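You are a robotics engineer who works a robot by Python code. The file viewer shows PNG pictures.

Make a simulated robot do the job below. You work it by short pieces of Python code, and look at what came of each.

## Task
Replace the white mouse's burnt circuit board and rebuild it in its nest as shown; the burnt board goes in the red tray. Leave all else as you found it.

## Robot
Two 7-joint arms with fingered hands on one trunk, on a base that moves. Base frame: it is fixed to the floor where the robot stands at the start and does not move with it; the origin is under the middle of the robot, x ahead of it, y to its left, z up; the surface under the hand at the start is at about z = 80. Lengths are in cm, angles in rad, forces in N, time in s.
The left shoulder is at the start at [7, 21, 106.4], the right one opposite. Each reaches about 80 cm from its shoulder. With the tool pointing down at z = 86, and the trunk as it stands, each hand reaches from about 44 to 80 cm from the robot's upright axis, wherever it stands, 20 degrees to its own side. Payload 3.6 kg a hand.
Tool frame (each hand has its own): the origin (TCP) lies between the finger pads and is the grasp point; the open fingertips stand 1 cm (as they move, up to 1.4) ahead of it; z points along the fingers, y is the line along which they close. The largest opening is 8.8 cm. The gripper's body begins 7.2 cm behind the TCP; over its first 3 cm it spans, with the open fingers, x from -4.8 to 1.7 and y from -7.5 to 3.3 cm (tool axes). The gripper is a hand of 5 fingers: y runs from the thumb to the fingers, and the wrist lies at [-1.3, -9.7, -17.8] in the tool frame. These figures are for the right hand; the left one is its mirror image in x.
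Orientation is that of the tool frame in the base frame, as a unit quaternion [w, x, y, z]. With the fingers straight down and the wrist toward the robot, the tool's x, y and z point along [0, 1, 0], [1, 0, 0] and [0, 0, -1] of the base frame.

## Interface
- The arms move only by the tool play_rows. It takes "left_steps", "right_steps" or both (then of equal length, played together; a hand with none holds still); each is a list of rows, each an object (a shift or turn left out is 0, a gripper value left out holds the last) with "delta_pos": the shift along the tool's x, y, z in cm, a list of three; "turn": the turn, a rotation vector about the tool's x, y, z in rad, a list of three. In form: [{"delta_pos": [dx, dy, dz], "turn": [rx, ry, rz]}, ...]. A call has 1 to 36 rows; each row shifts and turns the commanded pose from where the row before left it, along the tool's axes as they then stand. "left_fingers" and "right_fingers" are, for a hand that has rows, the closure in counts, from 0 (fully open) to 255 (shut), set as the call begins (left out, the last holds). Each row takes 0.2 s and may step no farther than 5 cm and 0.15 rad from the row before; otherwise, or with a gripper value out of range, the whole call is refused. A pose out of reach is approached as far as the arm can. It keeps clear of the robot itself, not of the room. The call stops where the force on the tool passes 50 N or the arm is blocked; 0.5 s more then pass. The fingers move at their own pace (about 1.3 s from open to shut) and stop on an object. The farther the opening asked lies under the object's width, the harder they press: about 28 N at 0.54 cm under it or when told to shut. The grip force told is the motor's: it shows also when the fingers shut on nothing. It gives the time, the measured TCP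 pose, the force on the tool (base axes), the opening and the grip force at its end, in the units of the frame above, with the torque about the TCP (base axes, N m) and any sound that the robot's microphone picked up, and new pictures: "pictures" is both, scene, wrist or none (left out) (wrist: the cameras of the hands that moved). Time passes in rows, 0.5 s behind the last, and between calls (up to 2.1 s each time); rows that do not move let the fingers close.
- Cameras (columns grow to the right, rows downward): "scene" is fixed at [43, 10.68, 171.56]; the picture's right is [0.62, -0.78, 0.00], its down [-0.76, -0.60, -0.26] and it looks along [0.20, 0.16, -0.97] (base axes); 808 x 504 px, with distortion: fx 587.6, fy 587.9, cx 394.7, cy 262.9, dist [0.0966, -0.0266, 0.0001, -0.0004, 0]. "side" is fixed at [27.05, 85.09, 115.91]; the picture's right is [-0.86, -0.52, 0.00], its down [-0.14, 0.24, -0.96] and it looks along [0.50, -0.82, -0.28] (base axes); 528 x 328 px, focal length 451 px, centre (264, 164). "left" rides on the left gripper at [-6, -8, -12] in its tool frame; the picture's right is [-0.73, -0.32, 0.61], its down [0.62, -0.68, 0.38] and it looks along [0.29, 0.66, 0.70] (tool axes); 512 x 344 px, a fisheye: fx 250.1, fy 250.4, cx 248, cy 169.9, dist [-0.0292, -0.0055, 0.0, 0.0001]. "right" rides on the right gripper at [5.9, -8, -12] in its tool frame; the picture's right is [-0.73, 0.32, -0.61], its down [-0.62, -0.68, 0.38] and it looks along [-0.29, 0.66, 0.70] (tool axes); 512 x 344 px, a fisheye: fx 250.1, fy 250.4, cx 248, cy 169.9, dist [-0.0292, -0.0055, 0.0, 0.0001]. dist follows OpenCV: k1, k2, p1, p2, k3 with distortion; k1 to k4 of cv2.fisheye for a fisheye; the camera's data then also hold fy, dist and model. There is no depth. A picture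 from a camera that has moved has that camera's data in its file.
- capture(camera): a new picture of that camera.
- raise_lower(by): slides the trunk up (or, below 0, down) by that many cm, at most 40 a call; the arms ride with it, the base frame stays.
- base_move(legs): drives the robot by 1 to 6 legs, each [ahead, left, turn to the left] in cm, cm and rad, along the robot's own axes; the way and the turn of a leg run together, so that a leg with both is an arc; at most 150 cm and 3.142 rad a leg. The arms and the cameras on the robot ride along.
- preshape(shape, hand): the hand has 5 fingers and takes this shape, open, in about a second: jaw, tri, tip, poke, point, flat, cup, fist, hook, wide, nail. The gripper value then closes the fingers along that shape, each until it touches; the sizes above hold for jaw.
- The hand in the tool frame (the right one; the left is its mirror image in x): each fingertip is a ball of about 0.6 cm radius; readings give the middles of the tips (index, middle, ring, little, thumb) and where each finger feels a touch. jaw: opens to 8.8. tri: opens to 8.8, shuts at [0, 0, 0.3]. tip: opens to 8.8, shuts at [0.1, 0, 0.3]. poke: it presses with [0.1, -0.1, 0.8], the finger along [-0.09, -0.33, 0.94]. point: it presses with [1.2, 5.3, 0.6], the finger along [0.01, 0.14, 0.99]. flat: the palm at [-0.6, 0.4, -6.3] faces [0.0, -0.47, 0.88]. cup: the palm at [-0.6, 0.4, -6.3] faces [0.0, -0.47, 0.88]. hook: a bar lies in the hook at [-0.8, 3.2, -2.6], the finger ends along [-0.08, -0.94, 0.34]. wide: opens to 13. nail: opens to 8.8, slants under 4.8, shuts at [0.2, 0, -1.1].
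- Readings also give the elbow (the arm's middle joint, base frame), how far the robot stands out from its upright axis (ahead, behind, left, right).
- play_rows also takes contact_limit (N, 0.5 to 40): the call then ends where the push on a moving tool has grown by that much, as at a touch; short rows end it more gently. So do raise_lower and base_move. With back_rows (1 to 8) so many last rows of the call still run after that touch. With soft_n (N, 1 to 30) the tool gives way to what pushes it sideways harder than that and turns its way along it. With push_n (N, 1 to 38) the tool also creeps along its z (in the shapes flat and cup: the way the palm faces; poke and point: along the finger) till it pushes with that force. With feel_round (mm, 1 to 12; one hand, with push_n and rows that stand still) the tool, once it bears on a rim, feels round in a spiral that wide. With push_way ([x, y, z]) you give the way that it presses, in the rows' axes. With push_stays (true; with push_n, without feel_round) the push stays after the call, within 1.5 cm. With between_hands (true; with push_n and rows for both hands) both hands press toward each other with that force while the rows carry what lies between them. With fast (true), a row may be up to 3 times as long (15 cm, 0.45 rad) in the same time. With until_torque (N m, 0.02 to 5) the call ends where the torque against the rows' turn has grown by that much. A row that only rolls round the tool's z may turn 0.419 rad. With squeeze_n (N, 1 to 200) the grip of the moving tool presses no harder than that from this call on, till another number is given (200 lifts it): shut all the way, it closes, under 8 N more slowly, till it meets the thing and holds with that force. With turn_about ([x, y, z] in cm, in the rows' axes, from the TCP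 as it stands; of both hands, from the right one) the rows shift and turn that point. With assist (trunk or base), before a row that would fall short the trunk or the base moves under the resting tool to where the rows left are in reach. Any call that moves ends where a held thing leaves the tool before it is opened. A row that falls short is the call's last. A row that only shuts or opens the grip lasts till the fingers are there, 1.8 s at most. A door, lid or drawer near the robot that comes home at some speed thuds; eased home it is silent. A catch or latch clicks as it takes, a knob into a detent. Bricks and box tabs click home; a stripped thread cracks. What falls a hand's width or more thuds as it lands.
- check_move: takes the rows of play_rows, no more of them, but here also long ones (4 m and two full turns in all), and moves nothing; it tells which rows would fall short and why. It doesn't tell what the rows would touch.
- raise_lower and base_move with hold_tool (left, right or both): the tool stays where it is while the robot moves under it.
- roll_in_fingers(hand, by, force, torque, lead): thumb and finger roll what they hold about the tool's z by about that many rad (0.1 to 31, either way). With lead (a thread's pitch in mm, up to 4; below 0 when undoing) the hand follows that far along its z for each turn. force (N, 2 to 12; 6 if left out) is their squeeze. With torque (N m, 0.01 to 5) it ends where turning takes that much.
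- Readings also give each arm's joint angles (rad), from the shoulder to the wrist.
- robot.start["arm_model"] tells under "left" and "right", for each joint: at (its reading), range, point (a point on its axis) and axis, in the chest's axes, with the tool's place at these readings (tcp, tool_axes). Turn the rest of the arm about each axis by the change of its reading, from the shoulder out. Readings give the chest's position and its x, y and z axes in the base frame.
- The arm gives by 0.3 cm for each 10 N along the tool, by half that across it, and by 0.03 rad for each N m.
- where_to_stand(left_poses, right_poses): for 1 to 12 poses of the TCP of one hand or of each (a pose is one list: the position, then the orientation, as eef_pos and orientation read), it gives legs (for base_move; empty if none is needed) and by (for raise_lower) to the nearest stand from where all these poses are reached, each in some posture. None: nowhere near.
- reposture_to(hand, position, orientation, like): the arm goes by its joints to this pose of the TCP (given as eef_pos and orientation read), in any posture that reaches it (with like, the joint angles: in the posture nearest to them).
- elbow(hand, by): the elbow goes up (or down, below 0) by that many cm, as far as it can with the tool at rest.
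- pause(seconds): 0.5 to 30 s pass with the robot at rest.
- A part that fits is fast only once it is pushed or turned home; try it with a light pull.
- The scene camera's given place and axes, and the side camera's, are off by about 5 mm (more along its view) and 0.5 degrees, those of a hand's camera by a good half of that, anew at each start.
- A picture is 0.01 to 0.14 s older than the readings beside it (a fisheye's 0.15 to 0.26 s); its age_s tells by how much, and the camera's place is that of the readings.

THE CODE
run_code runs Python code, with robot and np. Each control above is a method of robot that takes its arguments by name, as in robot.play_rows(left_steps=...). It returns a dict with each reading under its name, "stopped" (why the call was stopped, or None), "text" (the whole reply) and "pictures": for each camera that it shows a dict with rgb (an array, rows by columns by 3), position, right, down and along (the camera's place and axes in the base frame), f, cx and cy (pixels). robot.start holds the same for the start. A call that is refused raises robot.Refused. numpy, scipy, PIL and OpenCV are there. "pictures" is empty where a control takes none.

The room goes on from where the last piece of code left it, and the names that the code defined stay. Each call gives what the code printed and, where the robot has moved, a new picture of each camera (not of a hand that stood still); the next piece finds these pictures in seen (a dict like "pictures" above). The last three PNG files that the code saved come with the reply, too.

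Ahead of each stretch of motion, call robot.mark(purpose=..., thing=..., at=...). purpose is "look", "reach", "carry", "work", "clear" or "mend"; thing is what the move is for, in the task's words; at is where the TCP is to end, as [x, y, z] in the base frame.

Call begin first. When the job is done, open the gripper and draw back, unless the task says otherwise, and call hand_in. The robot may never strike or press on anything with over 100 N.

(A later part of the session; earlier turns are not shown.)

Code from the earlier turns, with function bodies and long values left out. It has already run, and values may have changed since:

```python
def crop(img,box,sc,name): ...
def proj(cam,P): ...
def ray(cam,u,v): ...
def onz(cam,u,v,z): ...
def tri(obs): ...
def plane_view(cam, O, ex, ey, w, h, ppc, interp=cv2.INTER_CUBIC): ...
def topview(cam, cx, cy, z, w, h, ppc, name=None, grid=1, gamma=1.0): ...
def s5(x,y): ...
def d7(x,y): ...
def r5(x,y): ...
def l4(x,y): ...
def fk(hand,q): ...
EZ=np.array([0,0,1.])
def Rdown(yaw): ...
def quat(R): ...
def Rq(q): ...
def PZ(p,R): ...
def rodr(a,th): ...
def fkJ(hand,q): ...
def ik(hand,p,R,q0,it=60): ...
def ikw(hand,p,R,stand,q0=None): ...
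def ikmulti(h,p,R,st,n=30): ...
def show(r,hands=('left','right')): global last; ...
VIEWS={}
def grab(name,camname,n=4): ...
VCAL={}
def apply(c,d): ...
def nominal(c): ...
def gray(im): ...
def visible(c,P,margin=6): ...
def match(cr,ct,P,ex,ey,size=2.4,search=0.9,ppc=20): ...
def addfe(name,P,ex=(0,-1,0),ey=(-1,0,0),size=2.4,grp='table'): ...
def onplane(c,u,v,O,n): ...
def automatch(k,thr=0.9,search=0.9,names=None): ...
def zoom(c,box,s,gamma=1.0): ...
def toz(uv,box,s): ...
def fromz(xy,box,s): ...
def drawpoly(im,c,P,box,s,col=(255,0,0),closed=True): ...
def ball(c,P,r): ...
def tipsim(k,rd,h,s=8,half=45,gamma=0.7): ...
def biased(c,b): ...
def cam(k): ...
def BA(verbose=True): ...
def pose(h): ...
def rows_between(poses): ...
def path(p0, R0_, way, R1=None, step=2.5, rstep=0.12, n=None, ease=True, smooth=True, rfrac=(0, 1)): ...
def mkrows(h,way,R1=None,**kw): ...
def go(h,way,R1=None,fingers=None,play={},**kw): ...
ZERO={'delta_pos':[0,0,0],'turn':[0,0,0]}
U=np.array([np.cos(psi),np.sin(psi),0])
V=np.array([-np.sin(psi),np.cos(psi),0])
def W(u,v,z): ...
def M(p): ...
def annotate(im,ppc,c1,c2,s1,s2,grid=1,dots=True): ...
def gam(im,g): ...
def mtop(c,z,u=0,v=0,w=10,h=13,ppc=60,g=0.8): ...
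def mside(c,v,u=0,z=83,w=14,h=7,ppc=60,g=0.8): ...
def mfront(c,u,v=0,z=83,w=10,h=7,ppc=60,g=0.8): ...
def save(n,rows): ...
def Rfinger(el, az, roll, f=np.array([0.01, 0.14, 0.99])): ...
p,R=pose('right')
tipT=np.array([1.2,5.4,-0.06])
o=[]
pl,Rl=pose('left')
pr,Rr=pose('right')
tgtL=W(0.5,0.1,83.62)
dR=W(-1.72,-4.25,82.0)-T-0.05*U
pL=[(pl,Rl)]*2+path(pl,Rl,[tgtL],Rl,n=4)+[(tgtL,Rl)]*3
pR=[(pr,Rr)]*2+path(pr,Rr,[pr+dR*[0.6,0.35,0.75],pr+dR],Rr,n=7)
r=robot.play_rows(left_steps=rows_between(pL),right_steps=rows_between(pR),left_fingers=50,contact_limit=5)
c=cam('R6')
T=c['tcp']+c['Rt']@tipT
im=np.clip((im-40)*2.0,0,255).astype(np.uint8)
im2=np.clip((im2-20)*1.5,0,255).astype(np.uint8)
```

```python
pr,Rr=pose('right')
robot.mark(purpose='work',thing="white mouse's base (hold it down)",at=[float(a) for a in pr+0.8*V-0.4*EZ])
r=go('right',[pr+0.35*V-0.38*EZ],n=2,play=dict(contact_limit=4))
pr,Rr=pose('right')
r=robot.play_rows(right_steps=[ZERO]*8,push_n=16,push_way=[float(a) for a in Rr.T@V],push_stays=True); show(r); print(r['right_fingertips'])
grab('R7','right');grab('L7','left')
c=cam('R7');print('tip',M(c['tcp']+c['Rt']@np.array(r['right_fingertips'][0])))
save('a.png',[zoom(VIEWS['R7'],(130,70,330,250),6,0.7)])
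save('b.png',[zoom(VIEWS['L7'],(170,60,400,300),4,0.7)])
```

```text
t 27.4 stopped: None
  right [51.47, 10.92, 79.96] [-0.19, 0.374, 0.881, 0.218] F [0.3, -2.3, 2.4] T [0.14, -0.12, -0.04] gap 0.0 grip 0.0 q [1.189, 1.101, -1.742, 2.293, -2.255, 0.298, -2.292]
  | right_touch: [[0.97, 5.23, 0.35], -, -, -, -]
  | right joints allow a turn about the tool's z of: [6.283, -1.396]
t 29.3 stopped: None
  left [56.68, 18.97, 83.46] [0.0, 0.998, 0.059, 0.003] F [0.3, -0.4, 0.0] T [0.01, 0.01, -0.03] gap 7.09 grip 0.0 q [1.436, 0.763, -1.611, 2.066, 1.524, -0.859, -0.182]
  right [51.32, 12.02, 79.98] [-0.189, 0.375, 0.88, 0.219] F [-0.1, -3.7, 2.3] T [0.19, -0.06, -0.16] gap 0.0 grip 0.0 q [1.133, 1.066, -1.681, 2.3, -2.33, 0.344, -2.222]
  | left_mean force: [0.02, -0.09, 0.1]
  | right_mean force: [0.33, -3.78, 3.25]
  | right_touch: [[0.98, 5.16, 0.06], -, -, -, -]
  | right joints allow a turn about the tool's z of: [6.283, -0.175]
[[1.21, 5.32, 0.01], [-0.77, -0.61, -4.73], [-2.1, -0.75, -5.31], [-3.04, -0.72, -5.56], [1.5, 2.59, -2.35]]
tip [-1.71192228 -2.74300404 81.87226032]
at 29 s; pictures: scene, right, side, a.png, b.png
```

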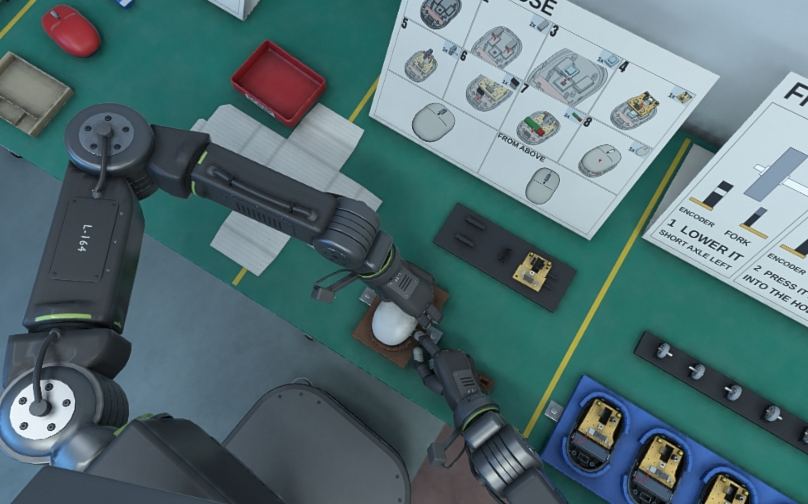

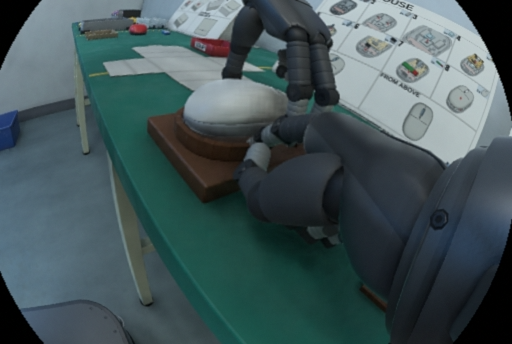

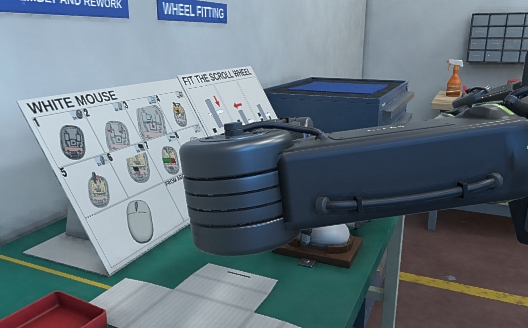

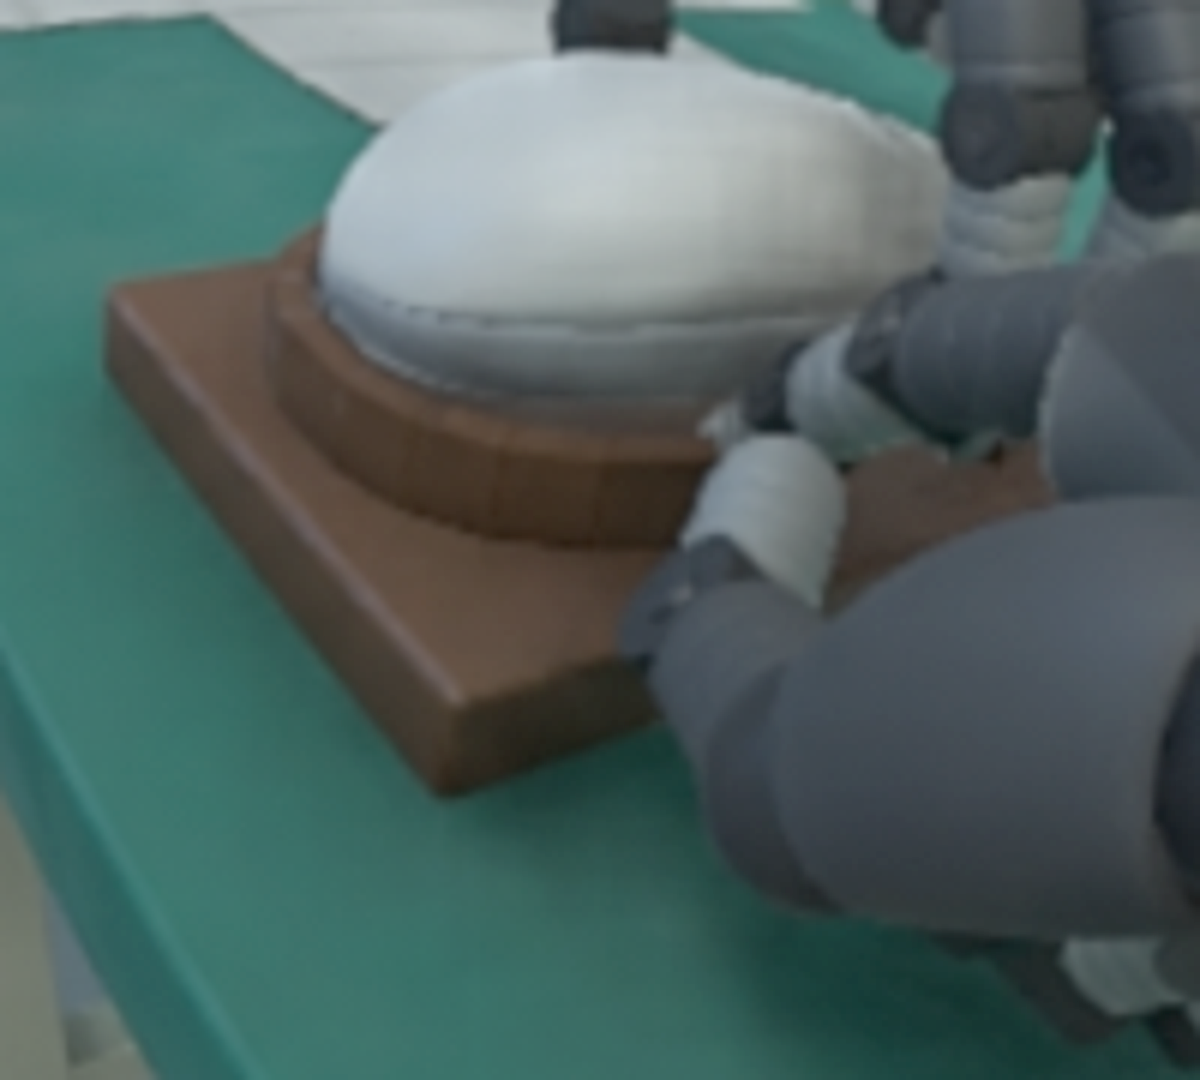

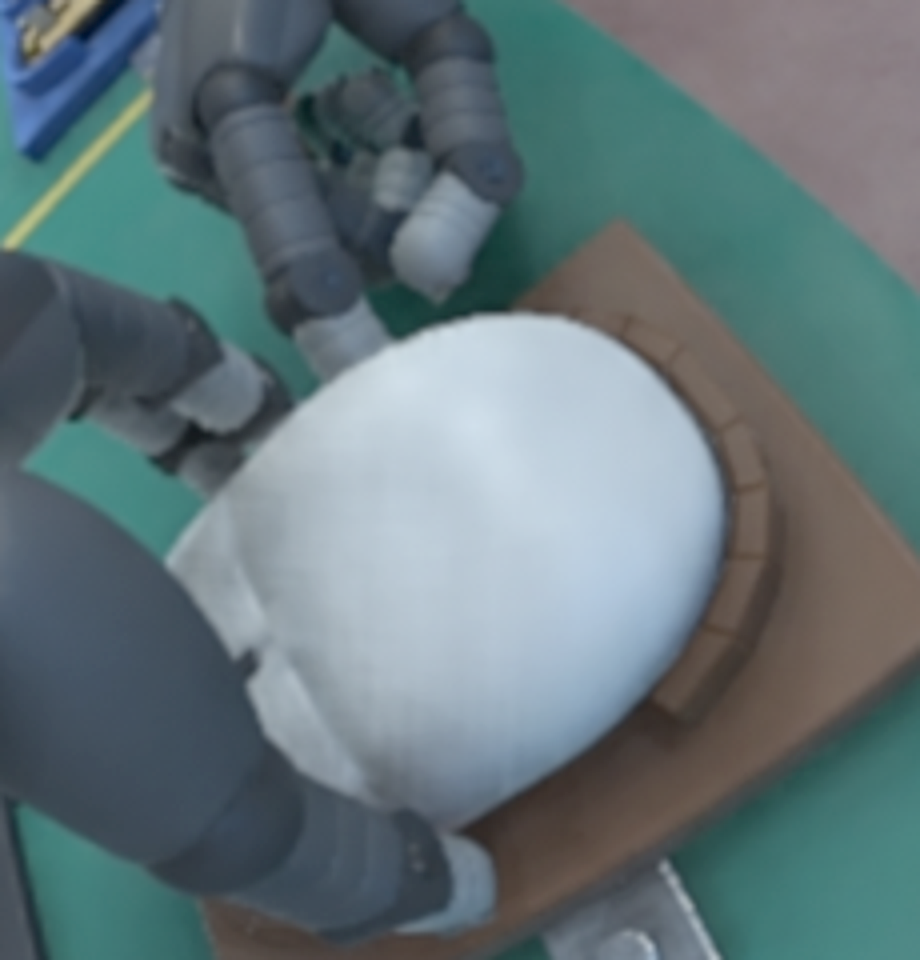

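```python
pr,Rr=pose('right')
back=pr-1.75*V; back[2]=80.38
robot.mark(purpose='mend',thing="white mouse's base",at=[float(a) for a in back])
r=go('right',[pr-0.5*V+0.12*EZ,pr-1.4*V+0.2*EZ,back],n=9); 
grab('R8','right');grab('L8','left')
save('a.png',[zoom(VIEWS['R8'],(130,70,330,250),6,0.7)])
save('b.png',[[zoom(VIEWS['L6'],(190,100,400,300),3.5,0.7),zoom(VIEWS['L8'],(190,100,400,300),3.5,0.7)]])
```

```text
t 31.7 stopped: None
  right [51.29, 10.76, 80.29] [-0.191, 0.374, 0.881, 0.217] F [-0.1, -0.8, 0.1] T [0.03, -0.02, 0.02] gap 8.07 grip 0.0 q [1.208, 1.112, -1.751, 2.3, -2.224, 0.297, -2.318]
  | right joints allow a turn about the tool's z of: [6.283, 0.0]
at 32 s; pictures: scene, right, side, a.png, b.png
```

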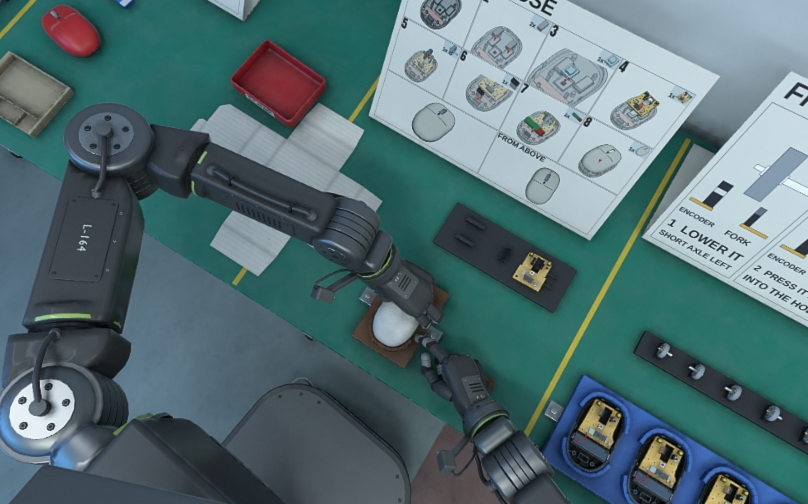

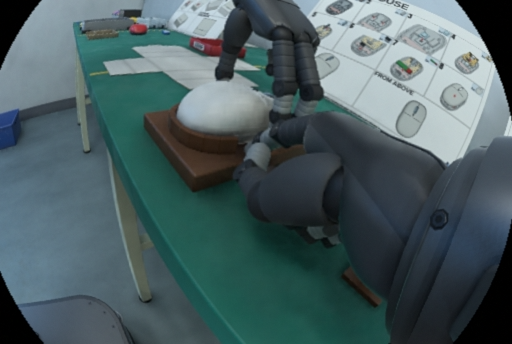

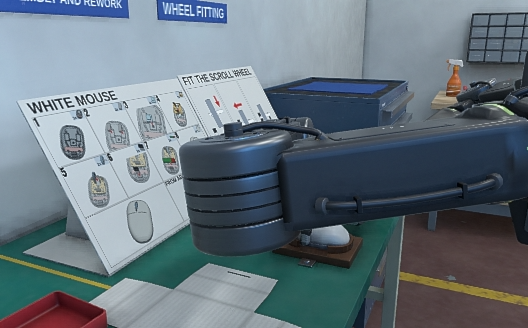

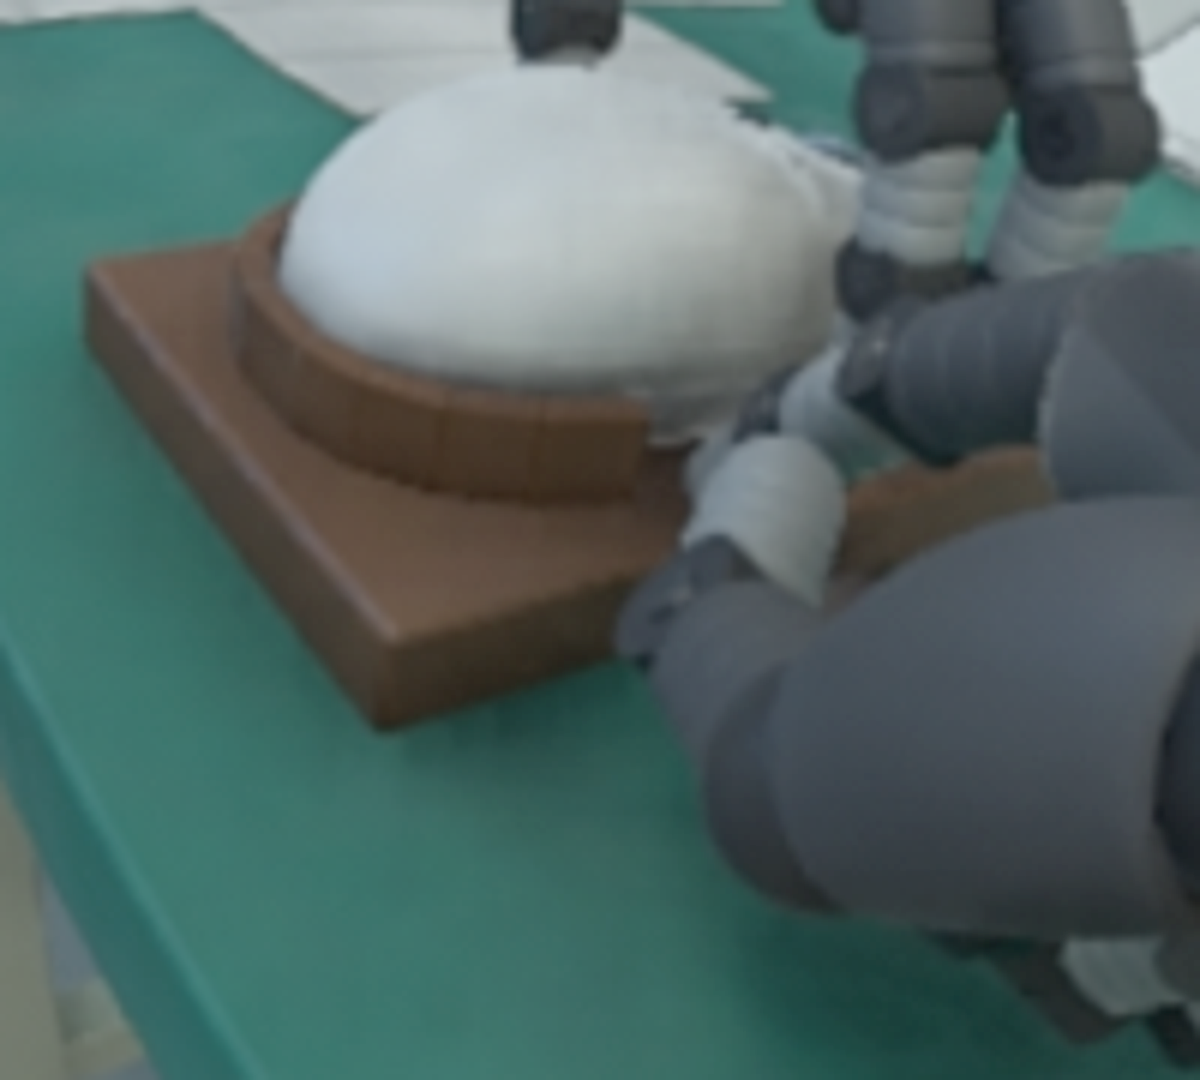

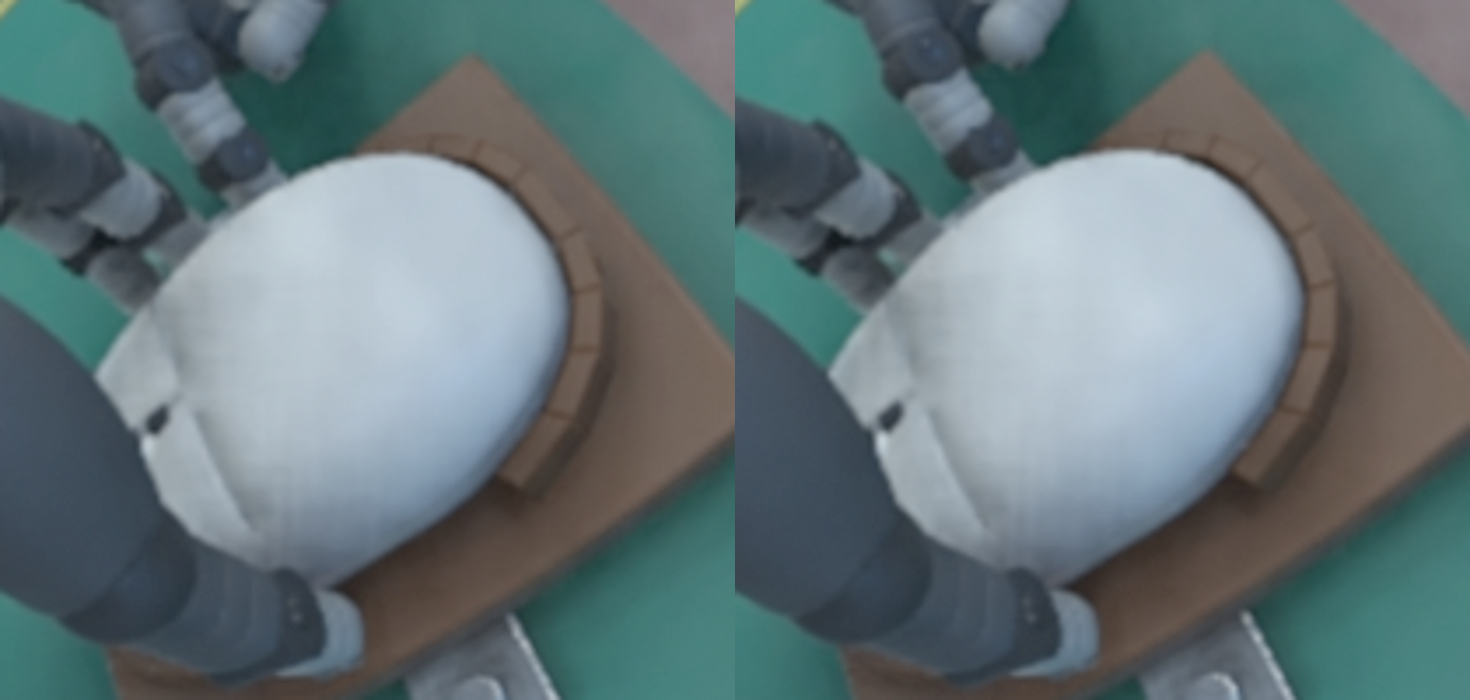

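```python
pr,Rr=pose('right')
robot.mark(purpose='work',thing="white mouse's base (hold it down)",at=[float(a) for a in pr+0.8*V+0.1*EZ])
r=go('right',[pr+0.15*V+0.1*EZ,pr+0.75*V+0.1*EZ],n=6,ease=False,smooth=False,play=dict(contact_limit=7)); print(r['right_fingertips'])
grab('R9','right');grab('L9','left')
save('a.png',[zoom(VIEWS['R9'],(130,70,330,250),6,0.7)])
save('b.png',[[zoom(VIEWS['L8'],(190,100,400,300),3.5,0.7),zoom(VIEWS['L9'],(190,100,400,300),3.5,0.7)]])
```

```text
t 33.4 stopped: None
  right [51.29, 11.19, 80.31] [-0.19, 0.375, 0.881, 0.217] F [0.1, -3.5, 0.2] T [0.02, 0.04, -0.23] gap 8.07 grip 0.1 q [1.173, 1.098, -1.714, 2.307, -2.271, 0.325, -2.271]
  | right_touch: [[1.38, 5.62, 0.55], -, -, -, -]
  | right joints allow a turn about the tool's z of: [6.283, -0.175]
[[1.04, 5.18, 0.01], [-0.77, -0.61, -4.73], [-2.1, -0.75, -5.31], [-3.04, -0.72, -5.56], [1.5, 2.59, -2.35]]
at 33 s; pictures: scene, right, side, a.png, b.png
```

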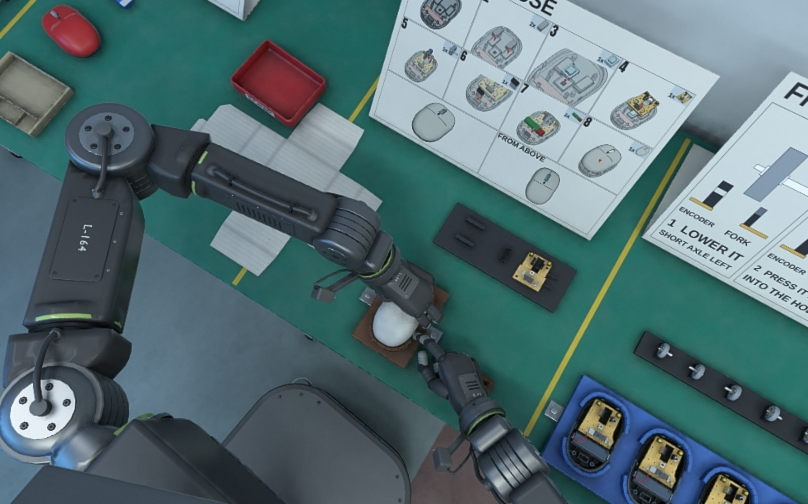

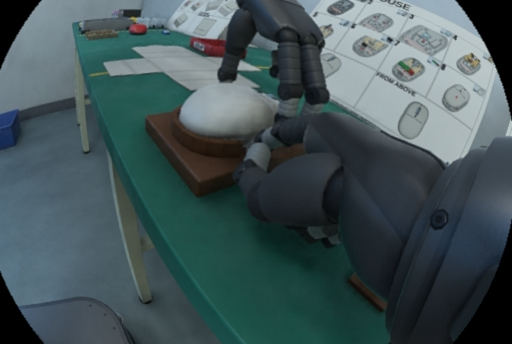

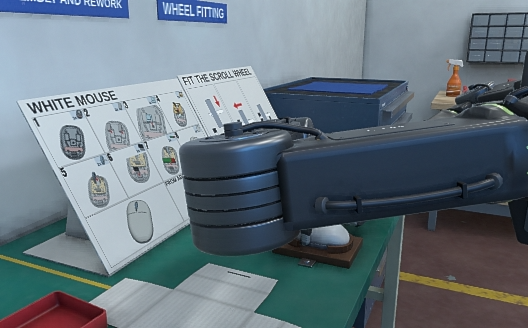

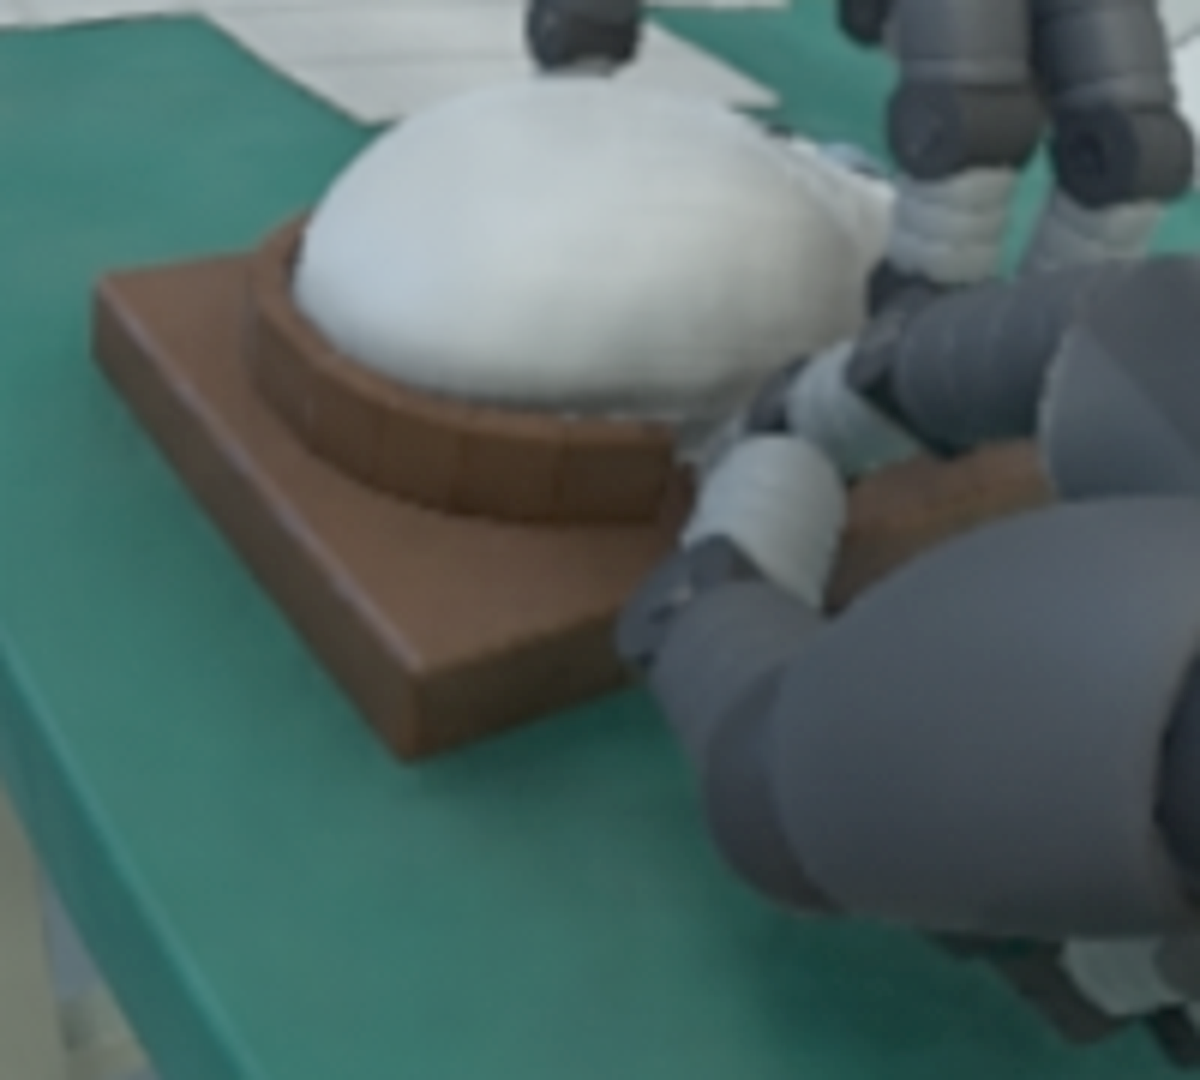

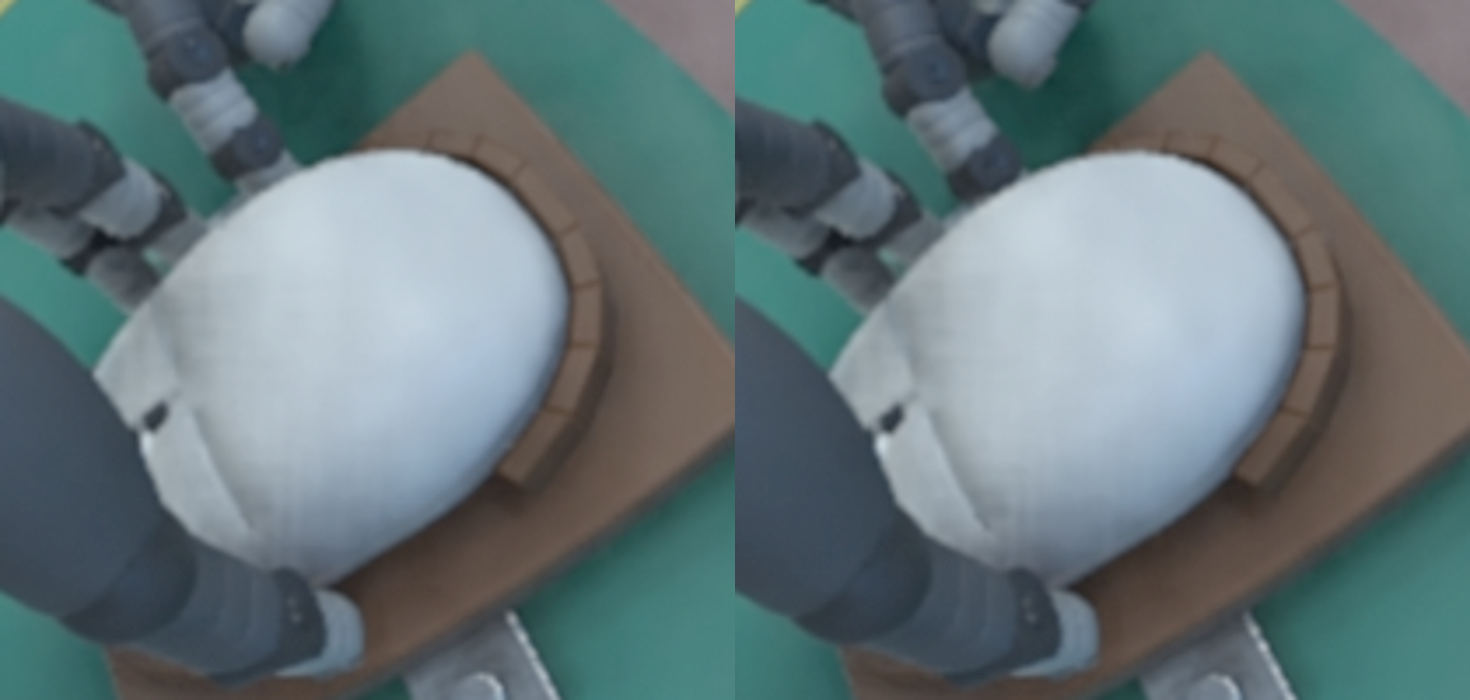

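```python
pr,Rr=pose('right'); print('touch',M(pr+Rr@[1.38,5.62,0.55]),'plate touch earlier',M(np.array([51.47,10.92,79.96])+Rr@[0.97,5.23,0.35]))
r=robot.play_rows(right_steps=[ZERO]*5,push_n=15,push_way=[float(a) for a in Rr.T@V],push_stays=True); show(r); print(r['right_fingertips'])
grab('R9','right');grab('L9','left')
save('a.png',[zoom(VIEWS['R9'],(130,70,330,250),6,0.7)])
save('b.png',[[zoom(VIEWS['L8'],(190,100,400,300),3.5,0.7),zoom(VIEWS['L9'],(190,100,400,300),3.5,0.7)]])
print([k for k in r.keys()])
```

```text
touch [-1.9217249  -2.82347172 81.88613193] plate touch earlier [-1.83589168 -3.69567703 81.4053177 ]
t 35.1 stopped: None
  left [56.53, 19.04, 83.47] [0.0, 0.998, 0.059, 0.003] F [-0.2, 0.5, 0.5] T [0.01, -0.01, -0.01] gap 7.09 grip 0.1 q [1.436, 0.764, -1.611, 2.068, 1.525, -0.86, -0.182]
  right [51.43, 11.41, 80.28] [-0.189, 0.38, 0.878, 0.22] F [1.6, -11.9, 0.5] T [0.15, 0.03, -0.44] gap 8.07 grip 0.1 q [1.141, 1.091, -1.684, 2.311, -2.311, 0.339, -2.234]
  | left_mean force: [0.19, -0.16, -0.09]
  | right_mean force: [1.54, -9.29, 0.69]
  | right_touch: [[1.35, 5.42, 0.51], -, -, -, -]
  | right joints allow a turn about the tool's z of: [6.283, -0.175]
[[0.97, 4.98, 0.12], [-0.77, -0.61, -4.73], [-2.1, -0.75, -5.31], [-3.04, -0.72, -5.56], [1.5, 2.59, -2.35]]
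['stopped', 'text', 't', 'left_eef_pos', 'left_orientation', 'left_contact_force', 'left_mean force', 'left_wrist_torque', 'left_finger_gap', 'left_gripper_force', 'left_shape', 'left_fingertips', 'left_joint angles', 'left_elbow', 'right_eef_pos', 'right_orientation', 'right_contact_force', 'right_mean force', 'right_still pressing with', 'right_wrist_torque', 'right_finger_gap', 'right_gripper_force', 'right_shape', 'right_fingertips', 'right_touch', 'right_joint angles', 'right_elbow', "right joints allow a turn about the tool's z of", 'trunk travel left (down, up)', 'robot x, y, heading', 'stands out', 'chest position', 'chest axes', 'pictures']
at 35 s; pictures: scene, side, a.png, b.png
```

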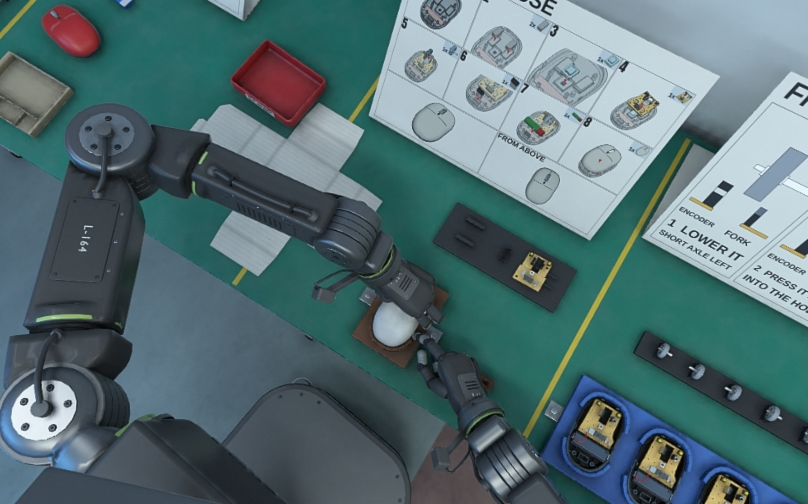

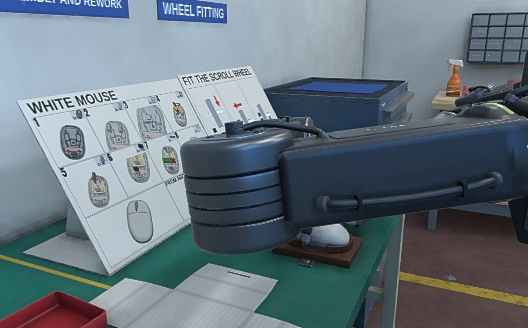

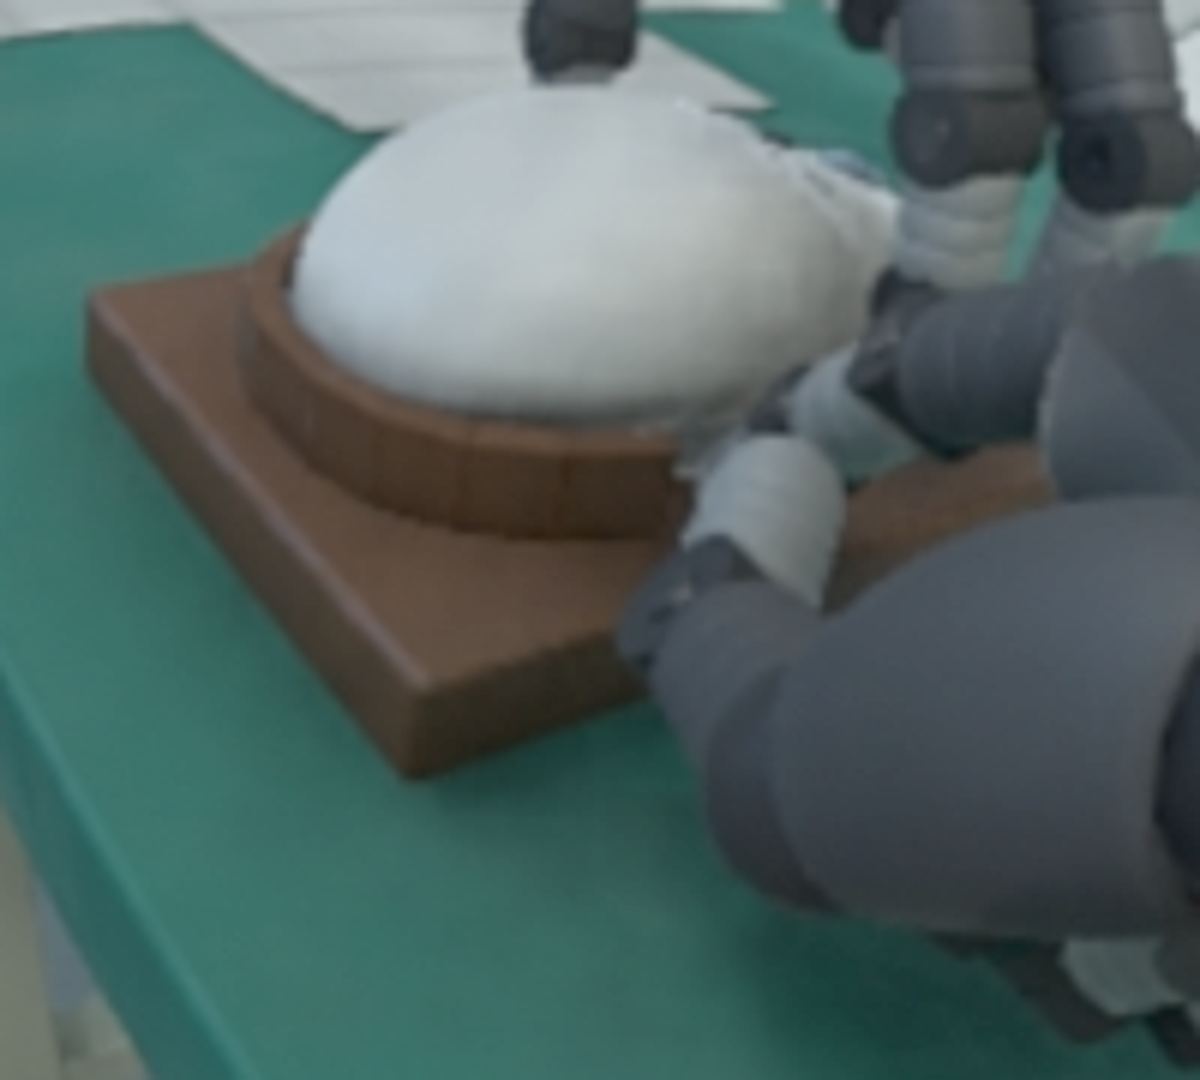

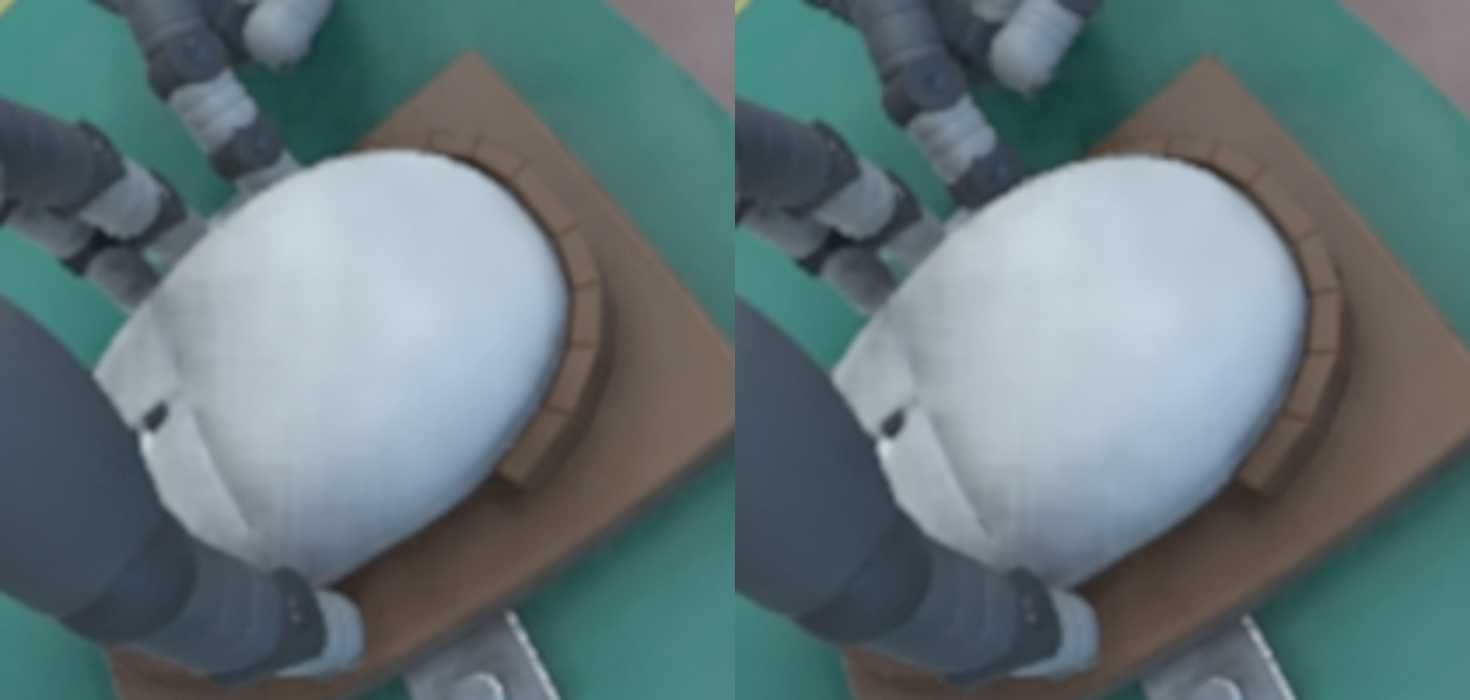

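```python
def show(r,hands=('left','right')):
    global last
    last=r
    print('t',r.get('t'),'stopped:',r['stopped'])
    for h in hands:
        if h+'_eef_pos' in r:
            print(' ',h,r[h+'_eef_pos'],'M',np.round(M(r[h+'_eef_pos']),2),r[h+'_orientation'],'F',r[h+'_contact_force'],'T',r[h+'_wrist_torque'],'gap',r[h+'_finger_gap'],'grip',r[h+'_gripper_force'],'q',r[h+'_joint angles'])
    skip=('_eef_pos','_orientation','_contact_force','_wrist_torque','_finger_gap','_gripper_force','_shape','_fingertips','_joint angles','_elbow','joints allow','trunk travel','robot x','stands out','chest ')
    for l in r['text'].split('\n'):
        if l and not l.startswith('t:') and not any(s in l for s in skip): print('  |',l)
robot.mark(purpose='work',thing="white mouse's cover",at=[float(a) for a in pose('left')[0]+[0,0,0.9]])
r=robot.play_rows(left_steps=[ZERO]*3,left_fingers=255,squeeze_n=20); show(r); print(r['left_fingertips'])
COV_HOME=pose('left'); grab('Lcov','left')
p,R=pose('left')
r=go('left',[p+[0,0,0.8]],n=8,ease=False,play=dict(contact_limit=14)); show(r); print(r['left_fingertips'])
grab('R10','right');grab('L10','left')
save('a.png',[zoom(VIEWS['R10'],(130,70,330,250),6,0.7)])
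save('b.png',[[zoom(VIEWS['Lcov'],(190,100,400,300),3.5,0.7),zoom(VIEWS['L10'],(190,100,400,300),3.5,0.7)]])
```

```text
t 37.2 stopped: None
  left [56.55, 19.05, 83.49] M [ 0.52  0.17 83.49] [0.0, 0.998, 0.059, 0.003] F [1.5, 1.5, 2.3] T [-0.05, 0.04, 0.02] gap 5.61 grip 19.6 q [1.436, 0.766, -1.609, 2.07, 1.525, -0.86, -0.183]
  right [51.29, 11.32, 80.35] M [-5.62 -6.88 80.35] [-0.189, 0.383, 0.877, 0.219] F [0.0, -16.1, -3.6] T [0.12, 0.08, -0.55] gap 8.07 grip 0.0 q [1.136, 1.093, -1.676, 2.314, -2.318, 0.347, -2.222]
  | left_mean force: [0.31, 0.92, 0.35]
  | left_touch: [[-0.7, 2.93, 0.47], [0.71, 2.88, 0.35], -, -, [0.02, -3.27, 0.34]]
  | right_mean force: [1.42, -15.53, -1.31]
  | right_still pressing with: 15
  | right_touch: [[1.49, 5.45, 0.48], -, -, -, -]
[[-0.67, 3.27, 0.34], [0.66, 3.12, 0.21], [2.1, -0.57, -5.31], [3.1, -0.43, -5.85], [-0.04, -3.76, 0.31]]
t 40.7 stopped: None
  left [56.57, 18.98, 84.35] M [ 0.54  0.1  84.35] [0.0, 0.998, 0.056, 0.002] F [0.2, 5.4, 3.7] T [-0.08, 0.02, -0.21] gap 5.61 grip 20.2 q [1.45, 0.766, -1.597, 2.068, 1.552, -0.876, -0.194]
  | left_touch: [[-0.67, 2.78, 0.36], [0.73, 2.74, 0.39], -, -, [0.07, -3.45, 0.25]]
  | right_still pressing with: 15
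  | right_touch: [[1.31, 5.7, -1.08], -, -, -, -]
  | heard: pop
t 40.7 stopped: None
  left [56.57, 18.98, 84.35] M [ 0.54  0.1  84.35] [0.0, 0.998, 0.056, 0.002] F [0.2, 5.4, 3.7] T [-0.08, 0.02, -0.21] gap 5.61 grip 20.2 q [1.45, 0.766, -1.597, 2.068, 1.552, -0.876, -0.194]
  right [51.05, 12.35, 80.22] M [-5.74 -5.82 80.22] [-0.192, 0.377, 0.879, 0.218] F [-1.3, -10.9, -3.6] T [0.2, 0.07, -0.3] gap 8.07 grip 0.1 q [1.114, 1.061, -1.656, 2.313, -2.346, 0.37, -2.199]
  | left_touch: [[-0.67, 2.78, 0.36], [0.73, 2.74, 0.39], -, -, [0.07, -3.45, 0.25]]
  | right_still pressing with: 15
  | right_touch: [[1.31, 5.7, -1.08], -, -, -, -]
  | heard: pop
[[-0.66, 3.11, 0.38], [0.71, 3.13, 0.34], [2.15, -0.28, -5.43], [3.03, -0.46, -5.87], [0.13, -3.73, 0.16]]
at 41 s; pictures: scene, right, left, side, a.png, b.png
```

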